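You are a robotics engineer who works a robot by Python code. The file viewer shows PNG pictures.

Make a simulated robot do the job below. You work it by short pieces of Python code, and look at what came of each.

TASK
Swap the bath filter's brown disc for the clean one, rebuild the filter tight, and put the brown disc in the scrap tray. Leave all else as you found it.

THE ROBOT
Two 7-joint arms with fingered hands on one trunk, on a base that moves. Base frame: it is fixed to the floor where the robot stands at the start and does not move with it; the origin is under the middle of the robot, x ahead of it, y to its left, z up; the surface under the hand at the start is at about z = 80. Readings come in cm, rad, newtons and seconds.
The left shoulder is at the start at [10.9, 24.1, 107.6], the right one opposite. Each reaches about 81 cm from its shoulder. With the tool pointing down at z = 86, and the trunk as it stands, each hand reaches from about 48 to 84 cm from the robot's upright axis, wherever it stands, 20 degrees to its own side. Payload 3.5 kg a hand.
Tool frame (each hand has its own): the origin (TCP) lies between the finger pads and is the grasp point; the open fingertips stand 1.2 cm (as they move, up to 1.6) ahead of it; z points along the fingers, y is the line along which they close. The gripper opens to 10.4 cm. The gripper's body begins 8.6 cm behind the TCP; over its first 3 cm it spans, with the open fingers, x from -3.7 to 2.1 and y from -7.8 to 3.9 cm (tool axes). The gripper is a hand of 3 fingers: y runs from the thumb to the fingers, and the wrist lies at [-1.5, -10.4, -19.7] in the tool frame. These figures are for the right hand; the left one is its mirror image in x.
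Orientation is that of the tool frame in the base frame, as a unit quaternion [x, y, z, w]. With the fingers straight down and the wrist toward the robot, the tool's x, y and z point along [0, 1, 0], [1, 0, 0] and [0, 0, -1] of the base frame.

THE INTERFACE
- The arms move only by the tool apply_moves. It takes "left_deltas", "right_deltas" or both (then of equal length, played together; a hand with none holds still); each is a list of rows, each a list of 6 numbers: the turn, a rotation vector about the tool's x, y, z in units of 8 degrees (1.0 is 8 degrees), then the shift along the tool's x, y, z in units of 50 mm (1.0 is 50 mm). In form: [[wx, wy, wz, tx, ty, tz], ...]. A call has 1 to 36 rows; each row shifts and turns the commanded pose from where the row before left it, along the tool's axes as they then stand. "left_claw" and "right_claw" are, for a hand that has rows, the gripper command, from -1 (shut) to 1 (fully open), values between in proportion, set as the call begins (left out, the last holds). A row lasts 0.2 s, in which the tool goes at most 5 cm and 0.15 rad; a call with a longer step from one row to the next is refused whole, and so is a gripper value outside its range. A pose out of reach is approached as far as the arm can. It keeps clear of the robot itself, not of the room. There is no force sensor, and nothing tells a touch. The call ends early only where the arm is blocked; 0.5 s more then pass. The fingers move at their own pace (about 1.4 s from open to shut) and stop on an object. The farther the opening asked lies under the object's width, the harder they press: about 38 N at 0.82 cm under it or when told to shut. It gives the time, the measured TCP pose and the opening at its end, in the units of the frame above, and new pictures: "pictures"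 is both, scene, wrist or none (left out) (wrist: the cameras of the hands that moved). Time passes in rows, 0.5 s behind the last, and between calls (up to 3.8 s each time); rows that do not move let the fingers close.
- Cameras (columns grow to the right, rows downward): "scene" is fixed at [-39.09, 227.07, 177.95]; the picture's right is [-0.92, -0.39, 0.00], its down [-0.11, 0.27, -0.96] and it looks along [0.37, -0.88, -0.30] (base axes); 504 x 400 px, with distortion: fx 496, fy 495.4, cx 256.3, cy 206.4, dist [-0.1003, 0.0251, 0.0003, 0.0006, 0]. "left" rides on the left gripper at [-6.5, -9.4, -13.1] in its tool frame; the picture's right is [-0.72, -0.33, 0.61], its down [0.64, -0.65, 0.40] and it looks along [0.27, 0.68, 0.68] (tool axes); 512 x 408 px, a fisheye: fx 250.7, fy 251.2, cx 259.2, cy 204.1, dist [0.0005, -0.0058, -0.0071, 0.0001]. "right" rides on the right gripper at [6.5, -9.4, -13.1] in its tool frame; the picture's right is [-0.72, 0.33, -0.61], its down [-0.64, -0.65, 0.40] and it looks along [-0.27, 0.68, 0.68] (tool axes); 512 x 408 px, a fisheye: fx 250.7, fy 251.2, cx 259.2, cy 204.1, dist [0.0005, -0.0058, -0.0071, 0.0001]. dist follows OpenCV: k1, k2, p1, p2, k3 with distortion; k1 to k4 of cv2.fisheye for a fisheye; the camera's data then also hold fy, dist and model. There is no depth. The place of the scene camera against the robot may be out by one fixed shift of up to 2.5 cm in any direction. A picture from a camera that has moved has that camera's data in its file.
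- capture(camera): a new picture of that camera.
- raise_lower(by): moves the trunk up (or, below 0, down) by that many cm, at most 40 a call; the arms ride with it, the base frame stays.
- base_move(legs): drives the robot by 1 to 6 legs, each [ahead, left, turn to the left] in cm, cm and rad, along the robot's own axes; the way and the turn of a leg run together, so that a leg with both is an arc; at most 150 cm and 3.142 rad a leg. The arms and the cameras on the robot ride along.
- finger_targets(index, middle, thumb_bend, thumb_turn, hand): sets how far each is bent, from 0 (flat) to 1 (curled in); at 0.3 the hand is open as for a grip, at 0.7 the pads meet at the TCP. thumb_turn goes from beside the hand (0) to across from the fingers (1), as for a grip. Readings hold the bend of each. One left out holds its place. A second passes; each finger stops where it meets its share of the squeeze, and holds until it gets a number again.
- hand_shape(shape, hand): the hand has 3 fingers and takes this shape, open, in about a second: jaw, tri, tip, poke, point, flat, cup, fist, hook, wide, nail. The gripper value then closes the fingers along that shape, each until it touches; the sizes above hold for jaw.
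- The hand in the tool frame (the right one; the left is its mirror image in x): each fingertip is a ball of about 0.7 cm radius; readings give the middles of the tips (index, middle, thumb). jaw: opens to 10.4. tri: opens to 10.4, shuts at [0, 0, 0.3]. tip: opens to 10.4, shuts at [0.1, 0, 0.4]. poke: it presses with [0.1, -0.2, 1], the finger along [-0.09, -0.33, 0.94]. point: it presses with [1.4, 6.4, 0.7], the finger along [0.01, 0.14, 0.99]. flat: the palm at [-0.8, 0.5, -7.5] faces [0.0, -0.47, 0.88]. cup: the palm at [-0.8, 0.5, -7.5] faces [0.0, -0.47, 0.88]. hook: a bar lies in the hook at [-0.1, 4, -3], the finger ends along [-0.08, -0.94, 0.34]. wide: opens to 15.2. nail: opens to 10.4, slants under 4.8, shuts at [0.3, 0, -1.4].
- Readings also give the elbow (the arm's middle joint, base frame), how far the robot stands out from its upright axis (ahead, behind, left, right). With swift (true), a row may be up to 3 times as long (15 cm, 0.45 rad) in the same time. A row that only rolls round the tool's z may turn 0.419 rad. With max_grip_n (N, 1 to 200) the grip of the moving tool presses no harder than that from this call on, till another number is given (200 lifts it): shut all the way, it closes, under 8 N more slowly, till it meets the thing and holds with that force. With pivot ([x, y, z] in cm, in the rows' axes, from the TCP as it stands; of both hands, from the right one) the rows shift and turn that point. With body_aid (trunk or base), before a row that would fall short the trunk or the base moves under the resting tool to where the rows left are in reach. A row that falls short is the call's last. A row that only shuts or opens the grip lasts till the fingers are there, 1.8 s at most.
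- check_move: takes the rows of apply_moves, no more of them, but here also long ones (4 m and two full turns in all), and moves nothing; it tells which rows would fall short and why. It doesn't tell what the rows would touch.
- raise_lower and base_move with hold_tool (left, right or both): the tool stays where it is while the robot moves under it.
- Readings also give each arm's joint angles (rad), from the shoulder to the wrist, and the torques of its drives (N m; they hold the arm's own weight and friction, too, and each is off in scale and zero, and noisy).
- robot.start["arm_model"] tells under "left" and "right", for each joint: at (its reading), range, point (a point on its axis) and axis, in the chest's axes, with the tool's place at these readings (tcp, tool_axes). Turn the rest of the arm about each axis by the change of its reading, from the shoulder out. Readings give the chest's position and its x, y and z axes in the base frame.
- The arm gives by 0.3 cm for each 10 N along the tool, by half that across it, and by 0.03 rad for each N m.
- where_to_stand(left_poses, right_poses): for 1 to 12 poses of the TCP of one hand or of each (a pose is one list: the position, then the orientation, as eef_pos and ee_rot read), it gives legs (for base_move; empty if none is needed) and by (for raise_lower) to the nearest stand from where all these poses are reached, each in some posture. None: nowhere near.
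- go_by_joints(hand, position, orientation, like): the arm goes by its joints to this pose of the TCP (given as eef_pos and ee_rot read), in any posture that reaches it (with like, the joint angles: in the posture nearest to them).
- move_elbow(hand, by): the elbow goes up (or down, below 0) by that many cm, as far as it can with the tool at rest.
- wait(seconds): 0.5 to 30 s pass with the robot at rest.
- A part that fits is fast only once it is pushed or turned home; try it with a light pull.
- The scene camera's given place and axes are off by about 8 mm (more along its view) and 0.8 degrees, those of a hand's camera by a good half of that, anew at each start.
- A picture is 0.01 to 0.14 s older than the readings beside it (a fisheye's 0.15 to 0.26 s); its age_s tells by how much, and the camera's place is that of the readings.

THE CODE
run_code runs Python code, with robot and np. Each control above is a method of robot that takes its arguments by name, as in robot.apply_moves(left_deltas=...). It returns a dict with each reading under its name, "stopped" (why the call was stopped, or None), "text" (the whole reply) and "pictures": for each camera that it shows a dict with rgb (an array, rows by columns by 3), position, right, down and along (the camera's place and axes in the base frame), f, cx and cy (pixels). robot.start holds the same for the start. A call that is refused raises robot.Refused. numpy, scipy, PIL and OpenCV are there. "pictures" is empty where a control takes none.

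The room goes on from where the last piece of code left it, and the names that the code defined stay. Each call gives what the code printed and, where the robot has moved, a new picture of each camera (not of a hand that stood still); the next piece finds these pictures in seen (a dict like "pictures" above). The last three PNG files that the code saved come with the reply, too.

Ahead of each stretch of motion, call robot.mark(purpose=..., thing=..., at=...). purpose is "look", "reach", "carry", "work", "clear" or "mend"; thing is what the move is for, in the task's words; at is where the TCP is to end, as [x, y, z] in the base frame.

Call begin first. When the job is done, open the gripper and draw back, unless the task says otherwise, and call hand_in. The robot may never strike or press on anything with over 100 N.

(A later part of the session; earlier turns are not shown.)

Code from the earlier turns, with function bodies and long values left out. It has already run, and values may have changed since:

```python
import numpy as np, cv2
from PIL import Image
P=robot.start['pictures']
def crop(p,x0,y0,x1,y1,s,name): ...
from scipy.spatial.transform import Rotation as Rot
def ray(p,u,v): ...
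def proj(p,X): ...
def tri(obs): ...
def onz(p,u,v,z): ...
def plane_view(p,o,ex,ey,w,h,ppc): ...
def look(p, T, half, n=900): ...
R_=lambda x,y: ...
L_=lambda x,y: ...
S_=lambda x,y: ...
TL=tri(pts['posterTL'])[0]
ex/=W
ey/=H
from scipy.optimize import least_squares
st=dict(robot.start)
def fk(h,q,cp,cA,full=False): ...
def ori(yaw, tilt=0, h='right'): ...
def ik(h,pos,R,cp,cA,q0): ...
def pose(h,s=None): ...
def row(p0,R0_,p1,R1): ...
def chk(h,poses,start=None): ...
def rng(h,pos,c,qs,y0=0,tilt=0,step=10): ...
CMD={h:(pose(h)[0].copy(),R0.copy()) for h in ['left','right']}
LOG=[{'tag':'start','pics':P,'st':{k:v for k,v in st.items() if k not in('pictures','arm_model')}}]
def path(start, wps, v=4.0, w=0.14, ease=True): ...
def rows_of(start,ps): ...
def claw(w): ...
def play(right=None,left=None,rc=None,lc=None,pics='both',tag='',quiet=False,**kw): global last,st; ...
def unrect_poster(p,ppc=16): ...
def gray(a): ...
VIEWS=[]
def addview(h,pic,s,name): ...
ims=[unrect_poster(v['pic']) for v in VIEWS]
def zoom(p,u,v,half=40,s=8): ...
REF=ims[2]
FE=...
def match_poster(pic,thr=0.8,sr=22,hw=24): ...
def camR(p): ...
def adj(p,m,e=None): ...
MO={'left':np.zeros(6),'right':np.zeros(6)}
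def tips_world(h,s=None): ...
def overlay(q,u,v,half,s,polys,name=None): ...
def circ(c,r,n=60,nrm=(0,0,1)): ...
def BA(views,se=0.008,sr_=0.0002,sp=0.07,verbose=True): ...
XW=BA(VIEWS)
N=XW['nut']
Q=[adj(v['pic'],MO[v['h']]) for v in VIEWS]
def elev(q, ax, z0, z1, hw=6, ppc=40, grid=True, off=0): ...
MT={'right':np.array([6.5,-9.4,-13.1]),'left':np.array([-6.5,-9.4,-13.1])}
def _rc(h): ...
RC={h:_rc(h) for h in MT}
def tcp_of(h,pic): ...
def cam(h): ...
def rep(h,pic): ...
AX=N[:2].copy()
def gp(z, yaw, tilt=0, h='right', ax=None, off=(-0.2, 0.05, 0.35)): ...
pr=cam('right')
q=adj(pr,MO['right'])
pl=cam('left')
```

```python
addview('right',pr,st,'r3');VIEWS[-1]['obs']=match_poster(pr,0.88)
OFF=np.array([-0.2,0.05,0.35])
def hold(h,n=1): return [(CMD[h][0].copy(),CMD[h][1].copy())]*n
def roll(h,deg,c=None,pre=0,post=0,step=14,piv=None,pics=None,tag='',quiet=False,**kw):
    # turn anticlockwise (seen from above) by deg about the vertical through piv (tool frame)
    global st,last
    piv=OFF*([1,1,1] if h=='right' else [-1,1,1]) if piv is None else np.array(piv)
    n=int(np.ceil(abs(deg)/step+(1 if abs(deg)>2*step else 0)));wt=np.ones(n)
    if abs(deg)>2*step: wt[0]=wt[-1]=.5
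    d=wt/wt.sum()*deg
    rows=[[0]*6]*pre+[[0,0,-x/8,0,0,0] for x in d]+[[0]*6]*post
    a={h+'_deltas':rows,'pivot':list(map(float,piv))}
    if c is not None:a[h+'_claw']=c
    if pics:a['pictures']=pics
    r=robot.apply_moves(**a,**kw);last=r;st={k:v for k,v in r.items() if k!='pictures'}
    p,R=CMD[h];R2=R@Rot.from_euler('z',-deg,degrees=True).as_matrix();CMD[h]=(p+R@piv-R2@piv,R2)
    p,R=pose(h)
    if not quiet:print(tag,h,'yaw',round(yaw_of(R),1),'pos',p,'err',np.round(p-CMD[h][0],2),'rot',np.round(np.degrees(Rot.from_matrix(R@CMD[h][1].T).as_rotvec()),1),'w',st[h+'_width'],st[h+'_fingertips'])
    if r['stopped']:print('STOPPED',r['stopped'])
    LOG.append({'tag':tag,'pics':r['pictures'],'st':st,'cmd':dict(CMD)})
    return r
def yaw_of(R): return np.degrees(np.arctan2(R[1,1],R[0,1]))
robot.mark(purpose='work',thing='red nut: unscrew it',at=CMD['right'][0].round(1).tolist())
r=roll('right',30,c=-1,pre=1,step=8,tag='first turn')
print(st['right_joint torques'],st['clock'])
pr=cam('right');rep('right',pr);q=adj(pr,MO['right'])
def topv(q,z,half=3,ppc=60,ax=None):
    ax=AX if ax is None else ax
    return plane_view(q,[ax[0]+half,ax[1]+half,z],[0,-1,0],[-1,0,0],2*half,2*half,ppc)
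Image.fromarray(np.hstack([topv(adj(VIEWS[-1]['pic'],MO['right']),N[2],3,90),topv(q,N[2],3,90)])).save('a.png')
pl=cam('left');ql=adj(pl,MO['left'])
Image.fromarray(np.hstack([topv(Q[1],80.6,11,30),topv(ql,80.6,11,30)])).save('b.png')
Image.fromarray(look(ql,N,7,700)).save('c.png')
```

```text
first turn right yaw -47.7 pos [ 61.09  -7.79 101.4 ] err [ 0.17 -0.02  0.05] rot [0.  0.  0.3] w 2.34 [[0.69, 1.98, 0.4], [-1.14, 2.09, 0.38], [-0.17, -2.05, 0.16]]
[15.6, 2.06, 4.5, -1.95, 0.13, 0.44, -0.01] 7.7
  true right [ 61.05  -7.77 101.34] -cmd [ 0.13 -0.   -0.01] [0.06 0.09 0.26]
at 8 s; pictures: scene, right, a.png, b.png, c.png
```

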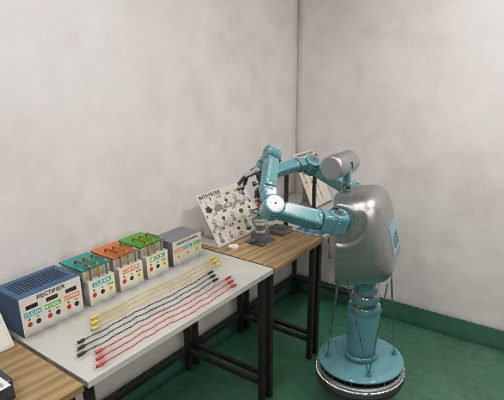

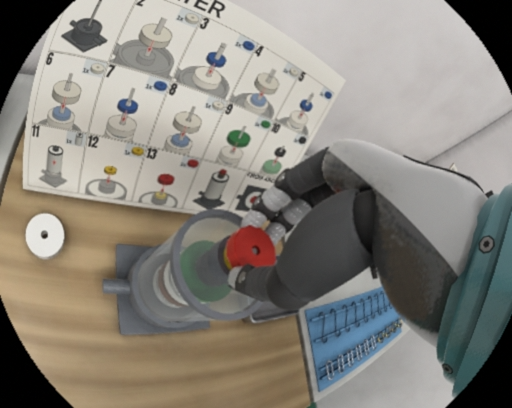

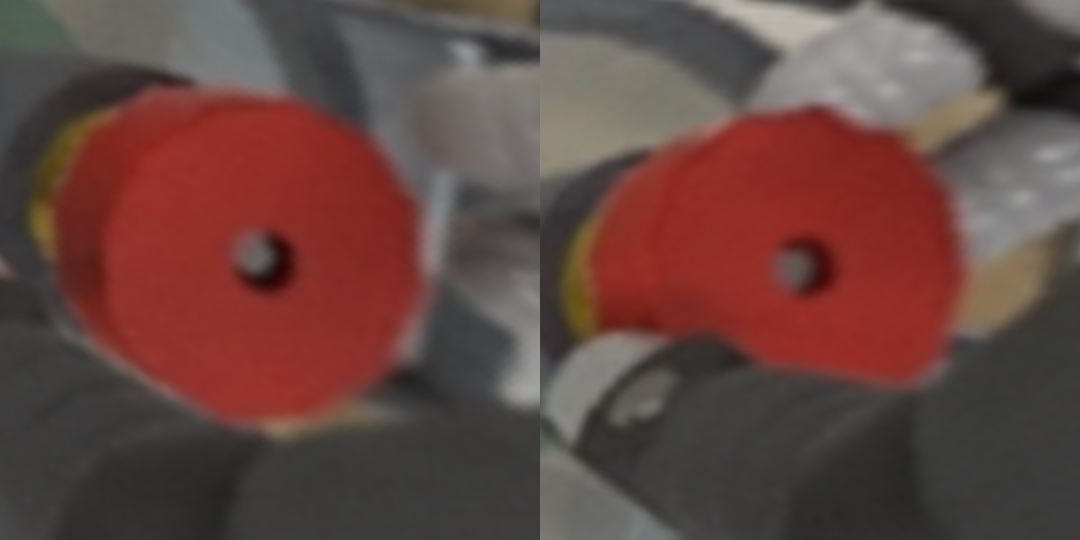

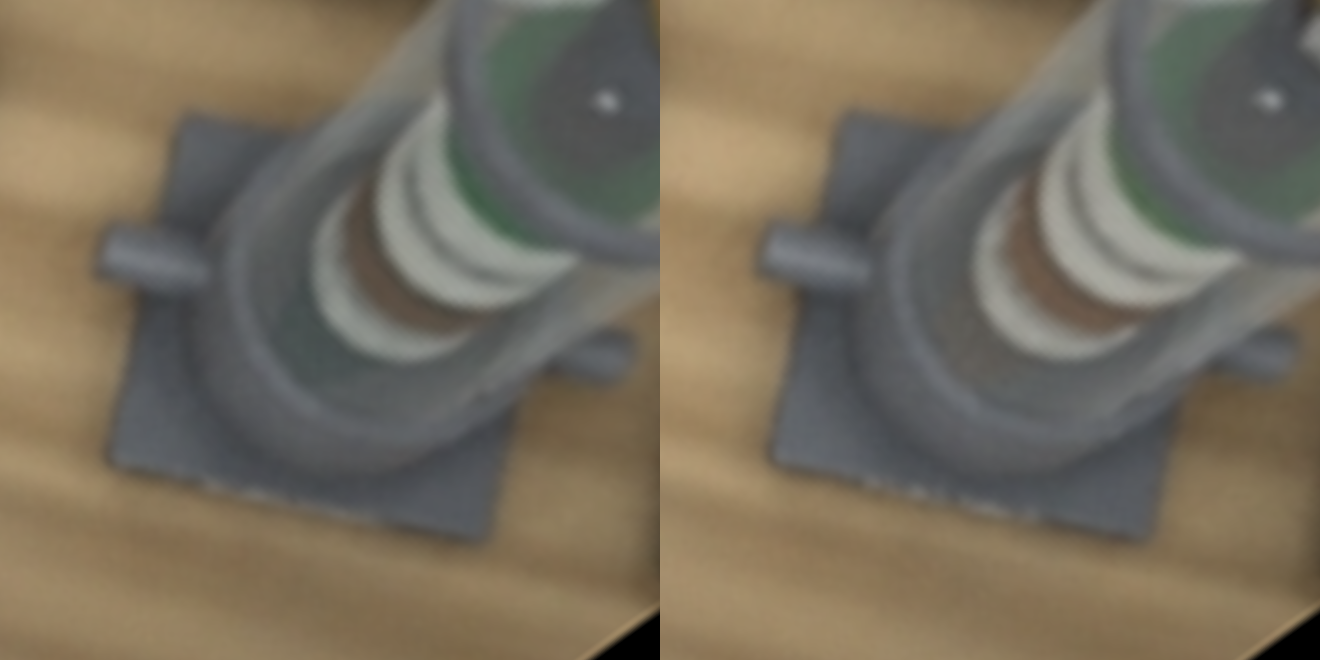

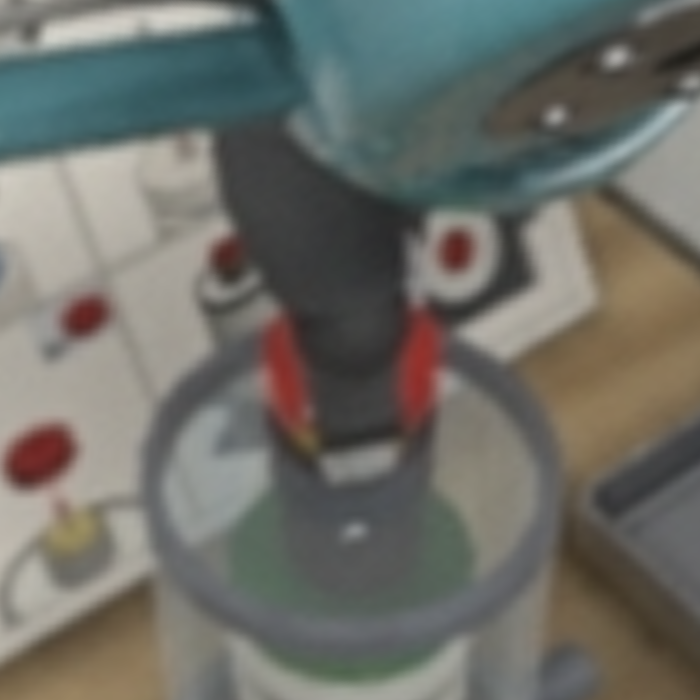

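```python
addview('right',pr,st,'r4');VIEWS[-1]['obs']=match_poster(pr,0.88);pr0=pr
r=roll('right',85,step=14,tag='stroke 1')
print(st['right_joint torques'],st['clock'],st['right_joint angles'],st["right joints allow a turn about the tool's z of"])
pr=cam('right');rep('right',pr);q=adj(pr,MO['right'])
addview('right',pr,st,'r5');VIEWS[-1]['obs']=match_poster(pr,0.88)
def boost(im,g=1.6): return np.clip((im.astype(float)-im.mean())*g+128,0,255).astype(np.uint8)
Image.fromarray(np.hstack([boost(zoom(p,252,250,38,9)) for p in [pr0,pr]])).save('a.png')
pl=cam('left');ql=adj(pl,MO['left'])
Image.fromarray(np.hstack([look(ql,N,6,600),topv(ql,80.6,10,30)])).save('c.png')
```

```text
stroke 1 right yaw 36.9 pos [ 60.85  -7.85 101.44] err [ 0.2  -0.04  0.09] rot [ 0.2 -0.2 -0.1] w 2.28 [[0.69, 1.98, 0.4], [-1.1, 2.05, 0.37], [0.05, -2.03, 0.31]]
[17.25, 0.45, 6.89, -1.82, -0.46, -0.45, 0.27] 10.0 [2.18, 0.552, -1.644, 1.56, -1.52, 1.084, -2.721] [2.269, -0.175]
  true right [ 60.83  -7.88 101.4 ] -cmd [ 0.18 -0.06  0.05] [ 0.22 -0.24 -0.11]
at 10 s; pictures: scene, right, a.png, c.png
```

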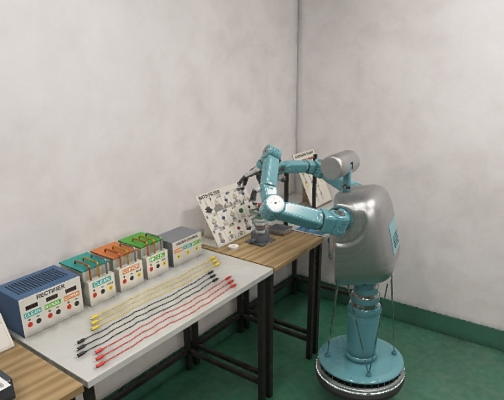

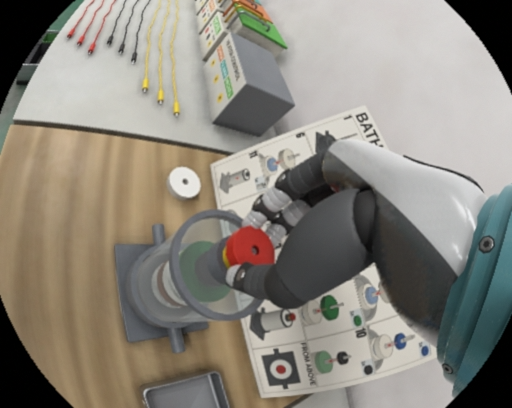

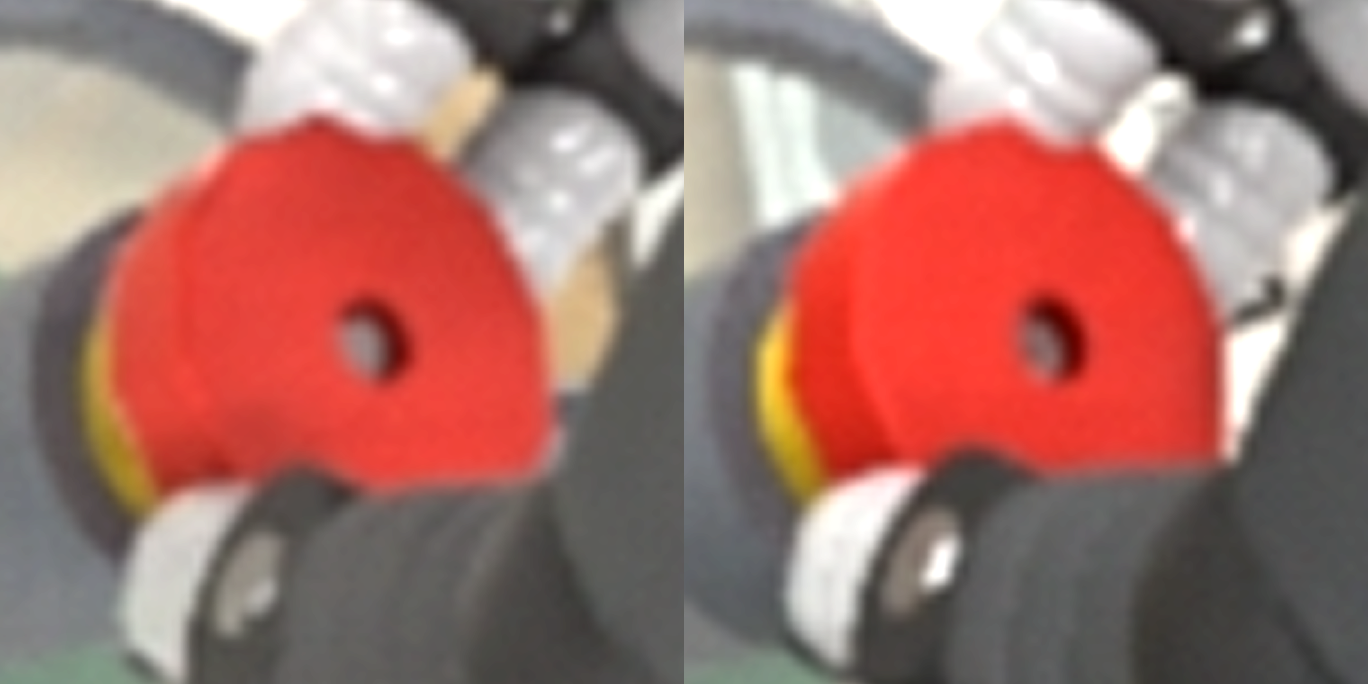

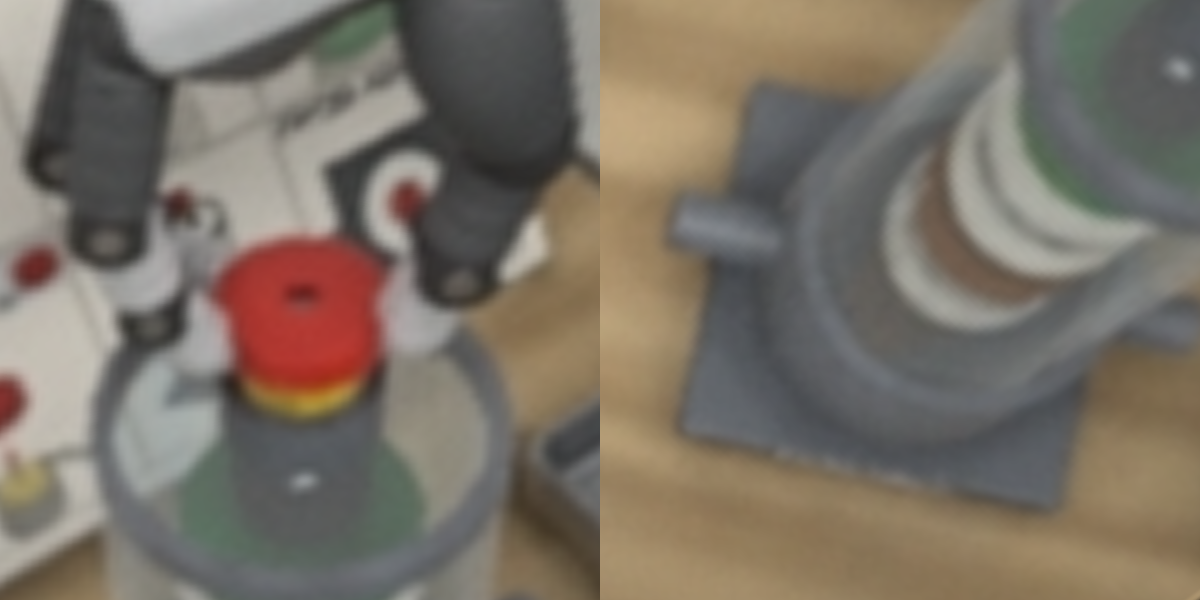

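```python
def bore(q,zguess,show=False,ax=None):
    # centre of the red nut's bore on the plane z=zguess, then height at which that ray meets the axis
    ax=AX if ax is None else ax
    im=topv(q,zguess,1.0,100,ax).astype(float);red=im[...,0]-0.5*(im[...,1]+im[...,2])
    ring=np.hypot(*np.meshgrid(np.arange(200)-99.5,np.arange(200)-99.5))
    lev=np.median(red[(ring>70)&(ring<90)]);m=((red<0.62*lev)&(ring<80)).astype(np.uint8)
    n,lab,stt,cen=cv2.connectedComponentsWithStats(m);i=1+np.argmax(stt[1:,4]);cx,cy=cen[i]
    X=np.array([ax[0]+1-(cy+.5)/100,ax[1]+1-(cx+.5)/100,zguess]);d=X-q['position']
    t=np.dot(ax-q['position'][:2],d[:2])/np.dot(d[:2],d[:2]);Y=q['position']+t*d
    return Y[2],np.linalg.norm(Y[:2]-ax)*np.sign(np.cross(d[:2],Y[:2]-ax)),np.sqrt(stt[i,4]/np.pi)/50,proj(q,X)
for i in [0,1,2,3,4]:
    b=bore(adj(VIEWS[i]['pic'],MO[VIEWS[i]['h']]),N[2]);print(b,VIEWS[i]['obs'].get('nut'));VIEWS[i]['obs']['nut']=b[3]
XW=BA(VIEWS);N=XW['nut'];AX=N[:2].copy()
for i in range(7): print(VIEWS[i]['name'],np.round(bore(adj(VIEWS[i]['pic'],MO[VIEWS[i]['h']]),N[2])[:3],3))
r=roll('right',-118,c=claw(4.8),pre=1,step=20,tag='back')
pr=cam('right');rep('right',pr);q=adj(pr,MO['right']);print(bore(q,N[2]),st['clock'])
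```

```text
(np.float64(101.46399309954201), np.float64(-0.007069888322444159), np.float64(0.4906827874599019), array([116.18232627, 141.83182608])) [116.14 141.57]
(np.float64(101.49531208619979), np.float64(-0.05120607535426799), np.float64(0.3463223427878316), array([450.60704153, 108.38208083])) [450.57 108.  ]
(np.float64(101.53788980980917), np.float64(0.026966770308995046), np.float64(0.612243188586065), array([133.23946679, 218.84736238])) [133.3 218.7]
(np.float64(101.51469612480174), np.float64(-0.007252537131654993), np.float64(0.5851274336238946), array([220.60652937, 259.36701488])) [220.9 259. ]
(np.float64(101.4409913336877), np.float64(0.06685158892855249), np.float64(0.6636366163224365), array([253.98991479, 250.07042979])) None
right [0.33 0.19 0.37] [-0.38  0.14 -0.11] sd [0.13 0.09 0.14] [0.04 0.02 0.04]
left [ 0.36 -0.33 -0.76] [-0.27  0.13 -0.04] sd [0.14 0.1  0.15] [0.07 0.06 0.05]
r0 32 rms 0.06 [ 0.01 -0.    0.01] [-0.   -0.02 -0.  ]
l0 31 rms 0.08 [-0. -0.  0.] [-0.  0.  0.]
r1 32 rms 0.06 [-0.02 -0.   -0.01] [-0.04  0.04  0.02]
r2 26 rms 0.19 [ 0.02  0.06 -0.04] [0.04 0.03 0.08]
r3 20 rms 0.06 [-0.01 -0.03 -0.03] [ 0.    0.02 -0.03]
r4 24 rms 0.39 [ 0.01 -0.04  0.08] [ 0.01 -0.1  -0.1 ]
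r5 10 rms 0.12 [-0.01  0.02 -0.01] [0.   0.02 0.02]
clean [70.07  7.04 81.59] [0.04 0.03 0.23]
nut [ 60.85  -8.02 101.61] [0.01 0.02 0.21]
r0 [ 1.01632e+02 -6.00000e-03  4.92000e-01]
l0 [ 1.01548e+02 -5.10000e-02  3.44000e-01]
r1 [1.01737e+02 1.70000e-02 6.12000e-01]
r2 [ 1.0169e+02 -5.6000e-02  5.8500e-01]
r3 [1.01622e+02 1.60000e-02 6.61000e-01]
r4 [1.01612e+02 2.50000e-02 5.87000e-01]
r5 [ 1.01841e+02 -4.30000e-02  5.92000e-01]
back right yaw -81.2 pos [ 61.07  -7.99 101.65] err [ 0.07 -0.13  0.3 ] rot [-0.   0.2 -0.2] w 4.75 [[0.57, 3.15, 0.42], [-1.07, 3.15, 0.4], [-0.02, -3.13, 0.32]]
  true right [ 60.95  -7.95 101.39] -cmd [-0.05 -0.09  0.04] [ 0.02  0.21 -0.07]
(np.float64(101.64488631291593), np.float64(-0.06817644093277234), np.float64(0.6445603644710739), array([253.39048464, 249.50970487])) 13.3
at 13 s; pictures: scene, right
```

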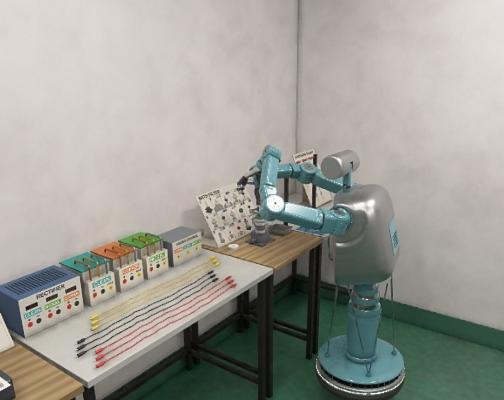

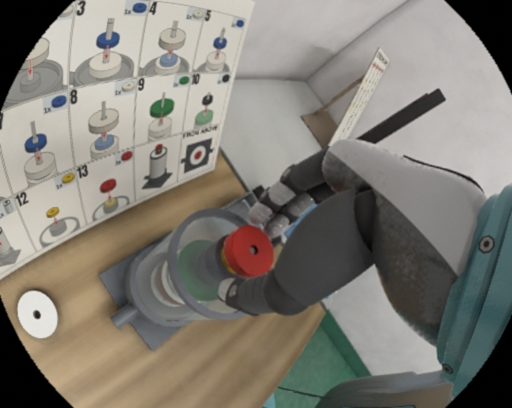

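```python
addview('right',pr,st,'r6')
def fit_poster():
    global TL,ex,ey,REF
    pp=np.array([XW['p%d'%i] for i in range(len(FE)) if 'p%d'%i in XW]);c=pp.mean(0);n=np.linalg.svd(pp-c)[2][2]
    print('planarity',np.round(((pp-c)@n).std(),3),n)
    TL=TL-n*((TL-c)@n);ex=ex-n*(ex@n);ex/=np.linalg.norm(ex);e2=np.cross(n,ex);ey=e2*np.sign(e2@ey)
    REF=unrect_poster(adj(VIEWS[2]['pic'],MO['right']))
fit_poster()
def rematch(v,thr=0.9):
    q=adj(v['pic'],MO[v['h']]);o=match_poster(q,thr,sr=6)
    keep={k:u for k,u in v.get('obs',{}).items() if k[0]!='p'}
    d={k:u-proj(q,TL+ex*(FE[int(k[1:])][0]+.5)/16+ey*(FE[int(k[1:])][1]+.5)/16) for k,u in o.items()}
    if len(d)>2:
        med=np.median(list(d.values()),0);o={k:u for k,u in o.items() if np.linalg.norm(d[k]-med)<0.6 and np.hypot(u[0]-259,u[1]-204)<235}
    v['obs']={**o,**keep}
for v,a in zip(VIEWS,[(116.14,141.57),(450.57,108.0),(133.3,218.7),(220.9,259.0)]): v['obs']['nut']=np.array(a)
VIEWS[4]['obs'].pop('nut')
for v in VIEWS: rematch(v)
XW=BA(VIEWS,se=0.05,sr_=0.001)
XW=BA(VIEWS);N=XW['nut']
print([v['pic']['age_s'] for v in VIEWS])
```

```text
planarity 0.028 [ 0.84501776 -0.1856596  -0.50147332]
right [0.2  0.19 0.42] [-0.45  0.23 -0.17] sd [0.14 0.1  0.15] [0.1  0.07 0.11]
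left [ 0.37 -0.24 -0.56] [-0.24  0.22 -0.06] sd [0.16 0.13 0.17] [0.12 0.1  0.13]
r0 32 rms 0.04 [ 0.   -0.01  0.03] [ 0.02 -0.02  0.04]
l0 30 rms 0.06 [-0.01 -0.02  0.01] [-0.    0.01  0.  ]
r1 32 rms 0.04 [-0.04  0.02 -0.03] [-0.08  0.    0.04]
r2 20 rms 0.06 [ 0.07  0.08 -0.05] [-0.04  0.16  0.1 ]
r3 16 rms 0.04 [-0.04 -0.03 -0.04] [-0.02 -0.   -0.02]
r4 5 rms 0.1 [-0.01 -0.07  0.1 ] [ 0.08 -0.12 -0.14]
r5 8 rms 0.02 [ 0.03  0.04 -0.05] [-0.03  0.03  0.05]
r6 10 rms 0.03 [ 0.01 -0.01  0.04] [ 0.07 -0.05 -0.08]
clean [70.04  7.03 81.48] [0.07 0.07 0.25]
nut [ 60.86  -7.98 101.52] [0.04 0.04 0.22]
right [0.38 0.16 0.33] [-0.36  0.14 -0.19] sd [0.13 0.09 0.14] [0.04 0.02 0.04]
left [ 0.34 -0.36 -0.77] [-0.27  0.12 -0.05] sd [0.14 0.1  0.15] [0.07 0.06 0.06]
r0 32 rms 0.05 [ 0.01 -0.    0.01] [ 0.01 -0.03 -0.01]
l0 30 rms 0.07 [-0. -0.  0.] [-0.  0.  0.]
r1 32 rms 0.06 [-0.02 -0.   -0.01] [-0.02  0.03  0.01]
r2 20 rms 0.14 [ 0.02  0.05 -0.03] [0.05 0.02 0.06]
r3 16 rms 0.06 [-0.02 -0.02 -0.02] [ 0.    0.02 -0.03]
r4 5 rms 0.36 [ 0.01 -0.04  0.04] [-0.04 -0.04 -0.02]
r5 8 rms 0.04 [-0.01  0.01 -0.01] [0.01 0.02 0.01]
r6 10 rms 0.11 [ 0.01 -0.01  0.02] [-0.   -0.03 -0.01]
clean [70.04  7.04 81.7 ] [0.04 0.03 0.23]
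nut [ 60.83  -8.   101.74] [0.02 0.02 0.21]
[0.19, 0.232, 0.181, 0.183, 0.189, 0.185, 0.162, 0.194]
at 13 s; pictures: none, as the robot has not moved
```

```python
XW=BA(VIEWS,se=0.05,sr_=0.001,verbose=False);N=XW['nut'];AX=N[:2].copy();fit_poster()
for v in VIEWS: rematch(v)
XW=BA(VIEWS,se=0.05,sr_=0.001,verbose=False);N=XW['nut'];AX=N[:2].copy();print(N)
def refine(h,pic,verbose=False):
    # camera pose of one picture, refined on the poster
    v=dict(h=h,pic=pic);rematch(v);ks=[k for k in v['obs'] if k in XW]
    if len(ks)<3: return adj(pic,MO[h])
    X=np.array([XW[k] for k in ks]);uv=np.array([v['obs'][k] for k in ks])
    def f(e):
        d=(proj(adj(pic,MO[h],e),X)-uv).ravel()/.07;return np.r_[e[:3]/.05,e[3:]/.001,d/(1+d*d/8)**.25]
    s=least_squares(f,np.zeros(6),x_scale=[1,1,1,.02,.02,.02])
    if verbose:print('refine',len(ks),np.round(s.x[:3],2),np.round(np.degrees(s.x[3:]),2))
    return adj(pic,MO[h],s.x)
def go(h,ps_rows,c=None,pics=None,tag='',quiet=False,piv=None,**kw):
    # ps_rows: list of ('z',dz) | ('r',deg) | ('w',n) | ('d',xyz) about the pivot; upright hand only
    global st,last
    piv=OFF*([1,1,1] if h=='right' else [-1,1,1]) if piv is None else np.array(piv)
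    p,R=CMD[h];c0=p+R@piv;rows=[]
    for k,x in ps_rows:
        if k=='w':rows+=[[0]*6]*x
        elif k in'zd':
            d=np.array([0,0,x]) if k=='z' else np.array(x,float);rows.append([0,0,0]+list(R.T@d/5));c0=c0+d
        else:
            deg,step=x if isinstance(x,tuple) else (x,16)
            n=int(np.ceil(abs(deg)/step+(1 if abs(deg)>2*step else 0)));wt=np.ones(n)
            if abs(deg)>2*step: wt[0]=wt[-1]=.5
            rows+=[[0,0,-y/8,0,0,0] for y in wt/wt.sum()*deg];R=R@Rot.from_euler('z',-deg,degrees=True).as_matrix()
    a={h+'_deltas':rows,'pivot':list(map(float,piv))}
    if c is not None:a[h+'_claw']=c
    if pics:a['pictures']=pics
    r=robot.apply_moves(**a,**kw);last=r;st={k:v for k,v in r.items() if k!='pictures'};CMD[h]=(c0-R@piv,R)
    p,R=pose(h)
    if not quiet:print(tag,h,'yaw',round(yaw_of(R),1),'pos',p,'err',np.round(p-CMD[h][0],2),'rot',np.round(np.degrees(Rot.from_matrix(R@CMD[h][1].T).as_rotvec()),1),'w',st[h+'_width'],st[h+'_fingertips'])
    if r['stopped']:print('STOPPED',r['stopped'])
    LOG.append({'tag':tag,'pics':r['pictures'],'st':st,'cmd':dict(CMD)})
    return r
def piv_w(h='right'): return CMD[h][0]+CMD[h][1]@(OFF*([1,1,1] if h=='right' else [-1,1,1]))
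print(piv_w())
SEQ=[refine('right',VIEWS[4]['pic']),refine('right',pr)];TURN=115
go('right',[('w',1),('z',0.2),('r',120)],c=-1,tag='stroke 2');TURN+=120
pe=refine('right',cam('right'))
go('right',[('w',1),('r',(-120,20))],c=claw(4.8),tag='back')
SEQ.append(refine('right',cam('right')))
Image.fromarray(np.hstack([elev(q,AX,96,105,2.5,70) for q in SEQ+[pe]])).save('a.png')
Image.fromarray(np.hstack([topv(q,N[2],2.5,70) for q in SEQ+[pe]])).save('b.png')
```

```text
planarity 0.021 [ 0.84561916 -0.18584316 -0.5003904 ]
[ 60.86160459  -7.97944615 101.52267974]
[ 60.8080962   -7.94145176 101.        ]
stroke 2 right yaw 39.3 pos [ 60.84  -8.03 101.6 ] err [ 0.2  -0.21  0.05] rot [ 0.3 -0.4  0.3] w 2.16 [[0.91, 1.82, 0.39], [-1.0, 1.96, 0.4], [0.06, -2.09, 0.28]]
back right yaw -81.1 pos [ 60.92  -7.97 101.73] err [-0.08 -0.11  0.18] rot [ 0.1  0.  -0.1] w 4.86 [[0.53, 3.07, 0.39], [-1.1, 3.03, 0.42], [0.02, -3.24, 0.35]]
at 20 s; pictures: scene, a.png, b.png
```

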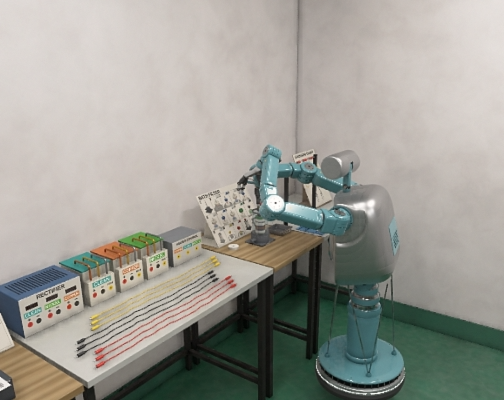

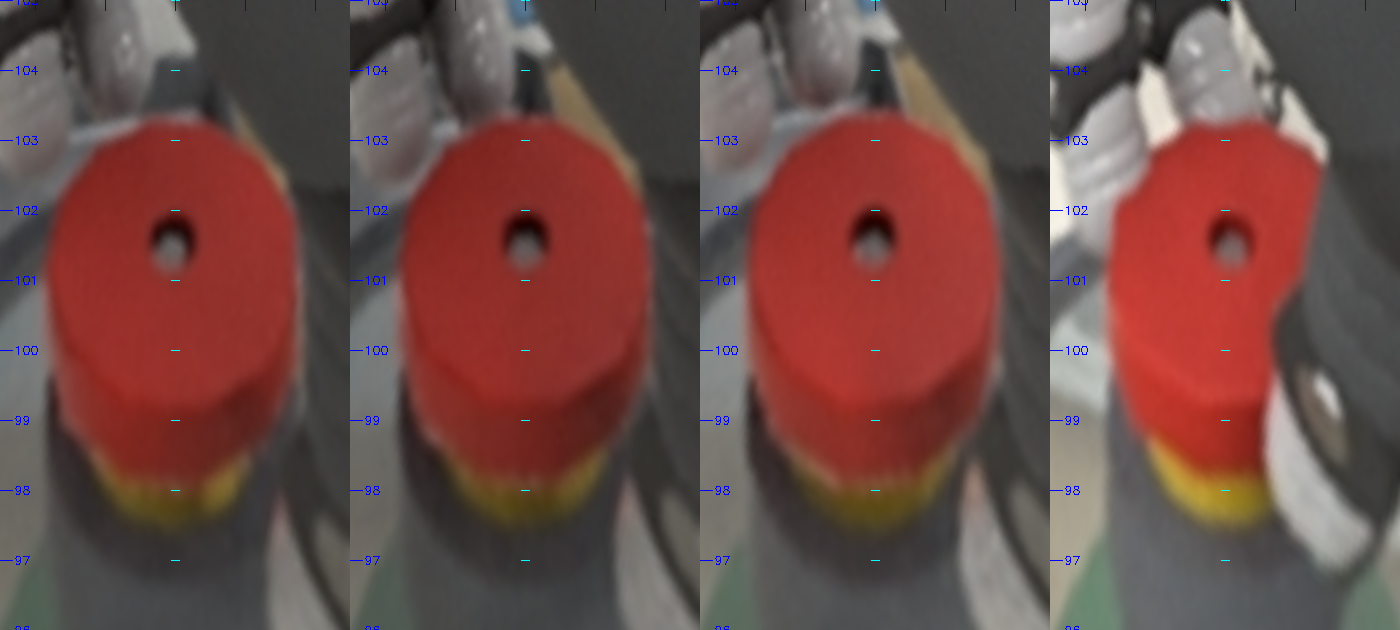

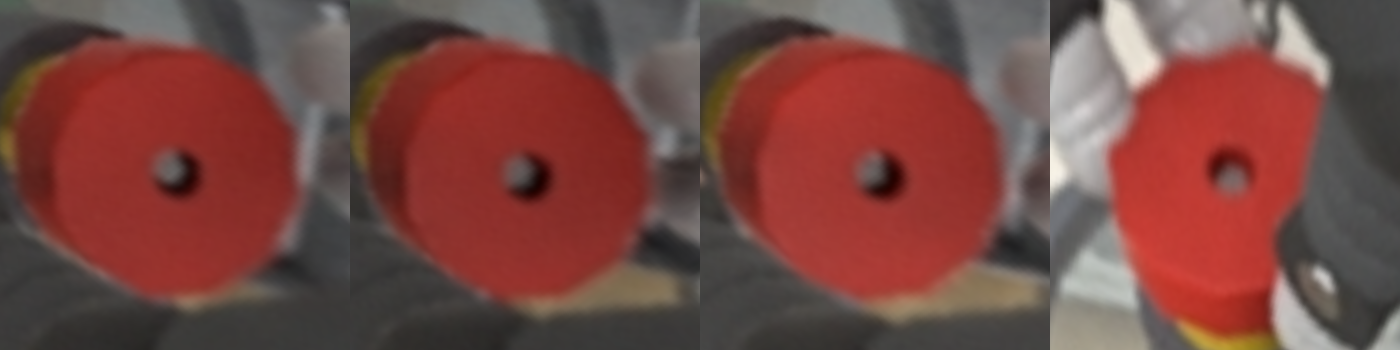

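```python
ENDS=[refine('right',VIEWS[6]['pic']),pe]
def prof(q,z0=96,z1=105,w=0.12,ppc=100):
    im=elev(q,AX,z0,z1,w,ppc,grid=False).astype(float).mean(1);return z1-(np.arange(len(im))+.5)/ppc,im
def nutmeas(q):
    z,p=prof(q);r=p[:,0];g=p[:,1]
    from scipy.ndimage import gaussian_filter1d as G
    dr=G(r,5,order=1);dg=G(g-p[:,2],6,order=1)
    m=(z>101.7)&(z<102.9);top=z[m][np.argmin(dr[m])]
    m=(z>97.1)&(z<98.0);yb=z[m][np.argmin(dg[m])]
    return round(top,2),round(yb,2),round(top-yb,2)
print([nutmeas(q) for q in SEQ],[nutmeas(q) for q in ENDS])
def unscrew_stroke(first=False):
    global TURN
    go('right',[('w',1),('z',0.25),('r',(120,22))],c=-1,tag='stroke');TURN+=120
    q=refine('right',cam('right'));ENDS.append(q);print(TURN,nutmeas(q))
    return q
def back(dz=-0.19,deg=-120,w=4.8):
    go('right',[('w',1),('z',dz),('r',(deg,23))],c=claw(w),tag='back',quiet=True)
d=np.r_[AX,0]-piv_w()*[1,1,0]
go('right',[('w',1),('d',d*0.5+[0,0,0.15]),('r',(120,22))],c=-1,tag='stroke');TURN+=120
q=refine('right',cam('right'));ENDS.append(q);print(TURN,nutmeas(q))
Image.fromarray(np.hstack([elev(q,AX,96,105,2.5,70) for q in ENDS[-4:]])).save('a.png')
```

```text
[(np.float64(101.9), np.float64(97.5), np.float64(4.4)), (np.float64(101.92), np.float64(97.56), np.float64(4.36)), (np.float64(101.98), np.float64(97.5), np.float64(4.48))] [(np.float64(102.0), np.float64(97.74), np.float64(4.26)), (np.float64(101.9), np.float64(97.58), np.float64(4.32))]
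stroke right yaw 39.0 pos [ 60.92  -7.81 101.78] err [0.25 0.03 0.08] rot [ 0.3 -0.3 -0. ] w 2.21 [[0.74, 1.93, 0.45], [-1.24, 1.96, 0.34], [0.02, -2.11, 0.18]]
355 (np.float64(102.16), np.float64(97.86), np.float64(4.3))
at 23 s; pictures: scene, right, a.png
```

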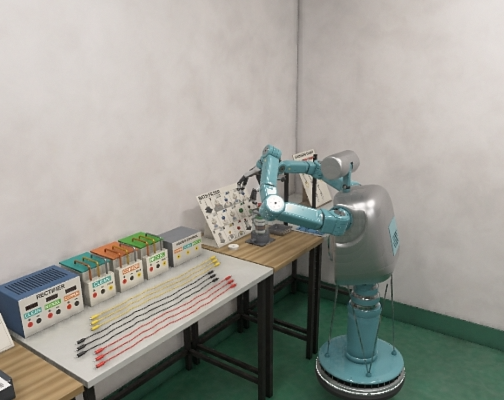

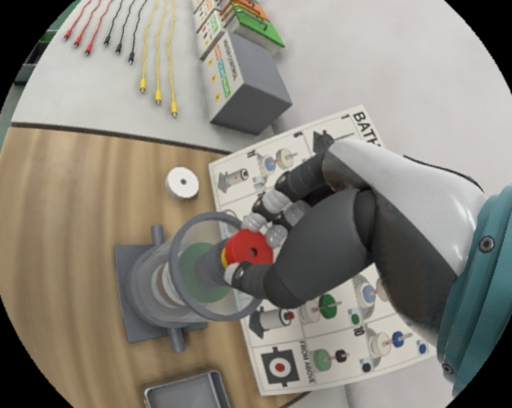

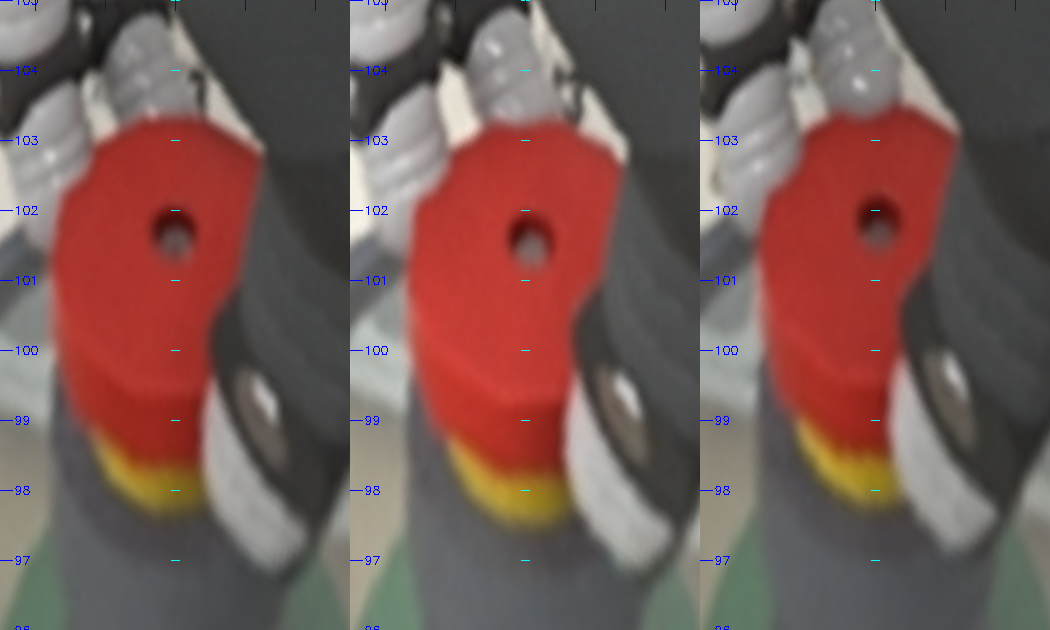

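```python
def shift(a,b,box,sr=14):
    x0,y0,x1,y1=box;T=a[y0:y1,x0:x1].astype(np.float32);S=b[y0-sr:y1+sr,x0-sr:x1+sr].astype(np.float32)
    m=cv2.matchTemplate(S,T,cv2.TM_CCOEFF_NORMED);j,k=np.unravel_index(m.argmax(),m.shape);return k-sr,j-sr,round(float(m[j,k]),3)
E=[elev(q,AX,84,108,6,50,grid=False) for q in ENDS]
Image.fromarray(np.hstack(E)).save('a.png')
for e in E[1:]:
    print('hole',shift(E[0],e,(270,285,335,355)),'rim',shift(E[0],e,(100,720,420,950)),'washer',shift(E[0],e,(235,470,320,535)))
E=[elev(q,AX,84,108,6,50,grid=False) for q in SEQ]
for e in E[1:]:
    print('hole',shift(E[0],e,(270,285,335,355)),'rim',shift(E[0],e,(100,720,420,950)),'washer',shift(E[0],e,(235,485,340,535)))
for q in ENDS: refine('right',q,True)
```

```text
hole (np.int64(4), np.int64(5), 0.965) rim (np.int64(4), np.int64(12), 0.986) washer (np.int64(9), np.int64(9), 0.967)
hole (np.int64(3), np.int64(-7), 0.938) rim (np.int64(5), np.int64(-9), 0.985) washer (np.int64(-3), np.int64(-10), 0.861)
hole (np.int64(2), np.int64(-1), 0.976) rim (np.int64(1), np.int64(-2), 0.987) washer (np.int64(3), np.int64(-2), 0.978)
hole (np.int64(0), np.int64(-2), 0.966) rim (np.int64(-1), np.int64(3), 0.986) washer (np.int64(3), np.int64(-2), 0.912)
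refine 3 [-0.1   0.21 -0.05] [0.17 0.07 0.06]
refine 4 [-0.12  0.22 -0.04] [0.19 0.07 0.04]
at 23 s; pictures: a.png
```

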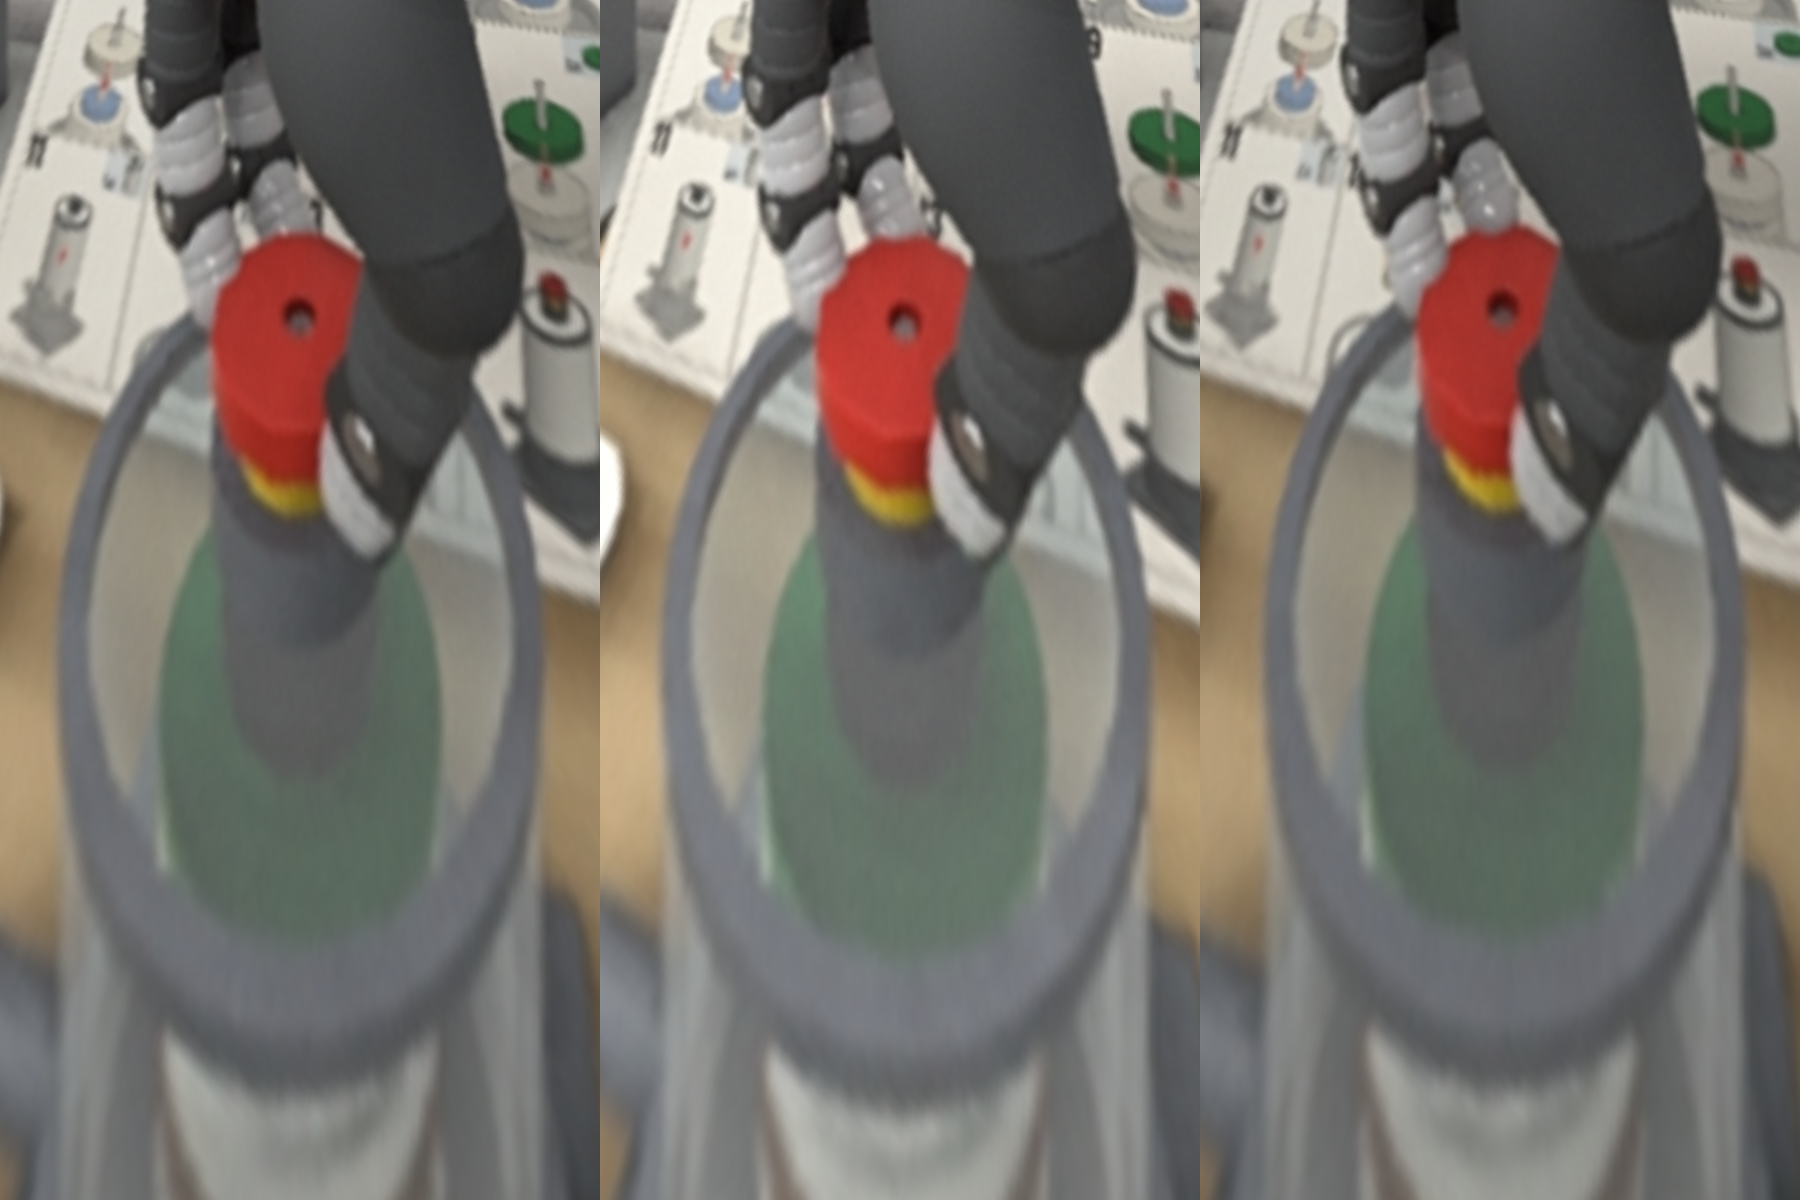

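```python
def nutmeas(q):
    from scipy.ndimage import gaussian_filter1d as G
    z,p=prof(q,w=0.15);r=p[:,0];g=p[:,1]
    dr=G(r,5,order=1);dg=G(g-p[:,2],6,order=1)
    m=(z>101.7)&(z<103.1);top=z[m][np.argmin(dr[m])]
    m=(z>97.1)&(z<98.2);yb=z[m][np.argmin(dg[m])]
    return float(round(top,2)),float(round(yb,2)),float(round(top-yb,2))
prev=nutmeas(ENDS[-1])[2]
for k in range(3):
    back(dz=-0.3 if k==0 else -0.26,deg=-120)
    go('right',[('w',1),('z',0.3),('r',(120,22))],c=-1,tag='stroke');TURN+=120
    q=adj(cam('right'),MO['right']);ENDS.append(q);m=nutmeas(q);print(TURN,m,st['clock'])
    if m[2]-prev>0.17: print('free?');break
    prev=m[2]
Image.fromarray(np.hstack([elev(q,AX,96,105,2.5,70) for q in ENDS[-4:]])).save('a.png')
```

```text
stroke right yaw 39.4 pos [ 60.57  -7.74 101.64] err [-0.1   0.1  -0.06] rot [ 0.3 -0.3  0.4] w 2.37 [[0.58, 1.99, 0.27], [-1.33, 2.13, 0.41], [-0.37, -2.04, 0.25]]
475 (102.16, 97.82, 4.34) 28.8
stroke right yaw 39.1 pos [ 60.92  -7.8  101.63] err [ 0.25  0.04 -0.11] rot [ 0.1 -0.3  0.1] w 2.19 [[0.39, 2.03, 0.43], [-1.22, 1.93, 0.27], [0.46, -2.03, 0.31]]
595 (102.28, 97.9, 4.38) 35.1
stroke right yaw 39.2 pos [ 60.65  -7.73 101.66] err [-0.02  0.11 -0.12] rot [-0.  -0.6  0.2] w 2.23 [[0.44, 1.97, 0.39], [-1.31, 2.0, 0.42], [0.07, -2.07, 0.24]]
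715 (102.16, 97.7, 4.47) 41.6
at 42 s; pictures: scene, a.png
```

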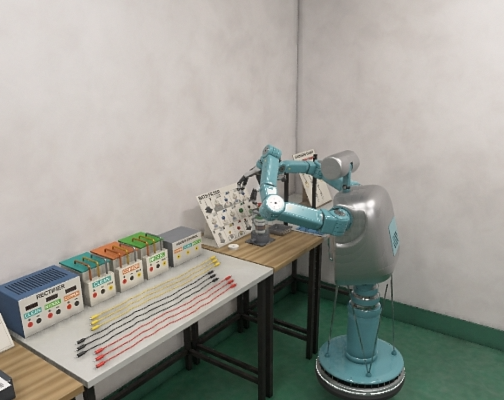

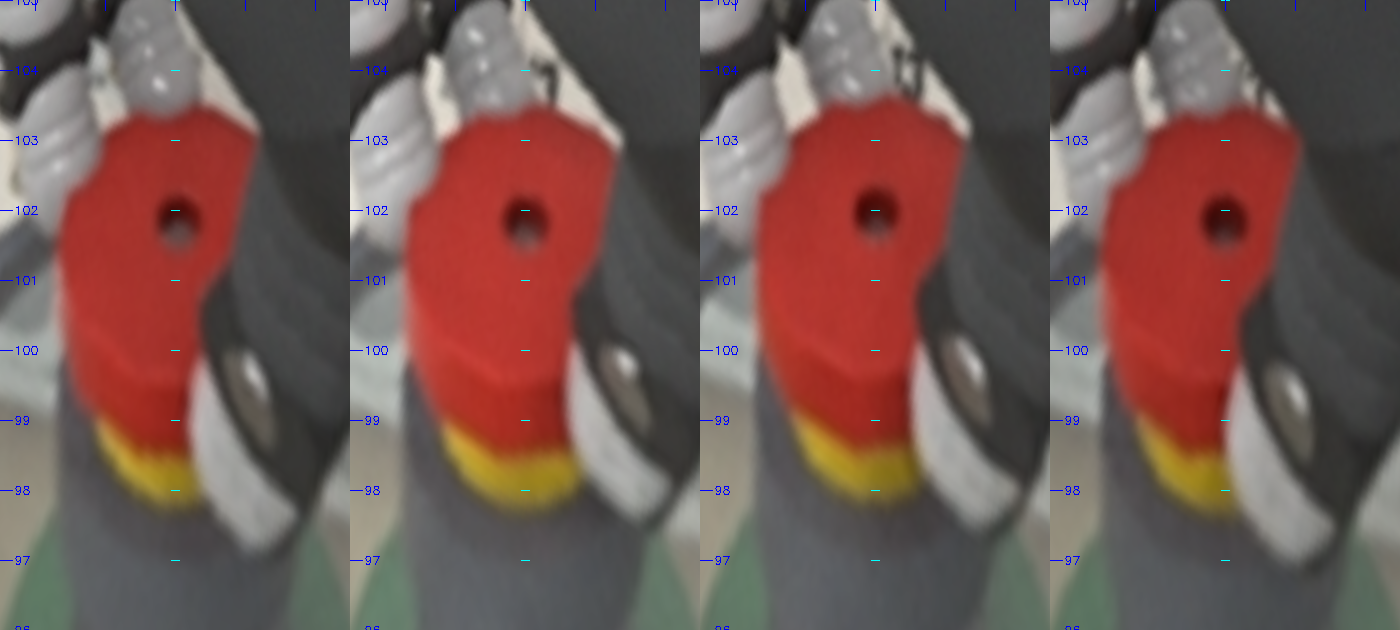

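```python
prev=nutmeas(ENDS[-1])[2]
for k in range(3):
    back(dz=-0.26,deg=-120)
    go('right',[('w',1),('z',0.3),('r',(120,22))],c=-1,tag='stroke');TURN+=120
    q=adj(cam('right'),MO['right']);ENDS.append(q);m=nutmeas(q);print(TURN,m,st['clock'],st['right_joint torques'])
    if m[2]-prev>0.14: print('free?');break
    prev=m[2]
Image.fromarray(np.hstack([elev(q,AX,96,105,2.5,70) for q in ENDS[-4:]])).save('a.png')
```

```text
stroke right yaw 38.9 pos [ 60.87  -8.03 101.72] err [ 0.2  -0.19 -0.1 ] rot [-0.3 -0.3 -0.1] w 2.29 [[0.86, 1.99, 0.28], [-1.17, 2.09, 0.48], [-0.19, -1.97, 0.3]]
835 (102.12, 97.62, 4.51) 47.9 [18.74, -0.12, 9.28, -2.24, -0.63, -1.18, 0.2]
stroke right yaw 39.2 pos [ 61.   -7.9 101.9] err [ 0.33 -0.06  0.04] rot [ 0.1 -0.3  0.2] w 2.26 [[0.3, 2.09, 0.38], [-1.13, 1.79, 0.45], [0.54, -2.2, 0.15]]
955 (102.4, 97.84, 4.56) 54.5 [18.45, 0.15, 9.25, -0.94, 1.26, -0.62, 0.29]
stroke right yaw 39.1 pos [ 60.84  -7.98 101.83] err [ 0.17 -0.14 -0.07] rot [ 0.1 -0.2  0.1] w 2.27 [[0.99, 2.01, 0.33], [-1.01, 2.14, 0.36], [-0.07, -2.09, 0.29]]
1075 (102.52, 98.02, 4.51) 61.0 [20.03, 0.59, 9.48, -2.18, -0.53, -0.86, 0.23]
at 61 s; pictures: scene, a.png
```

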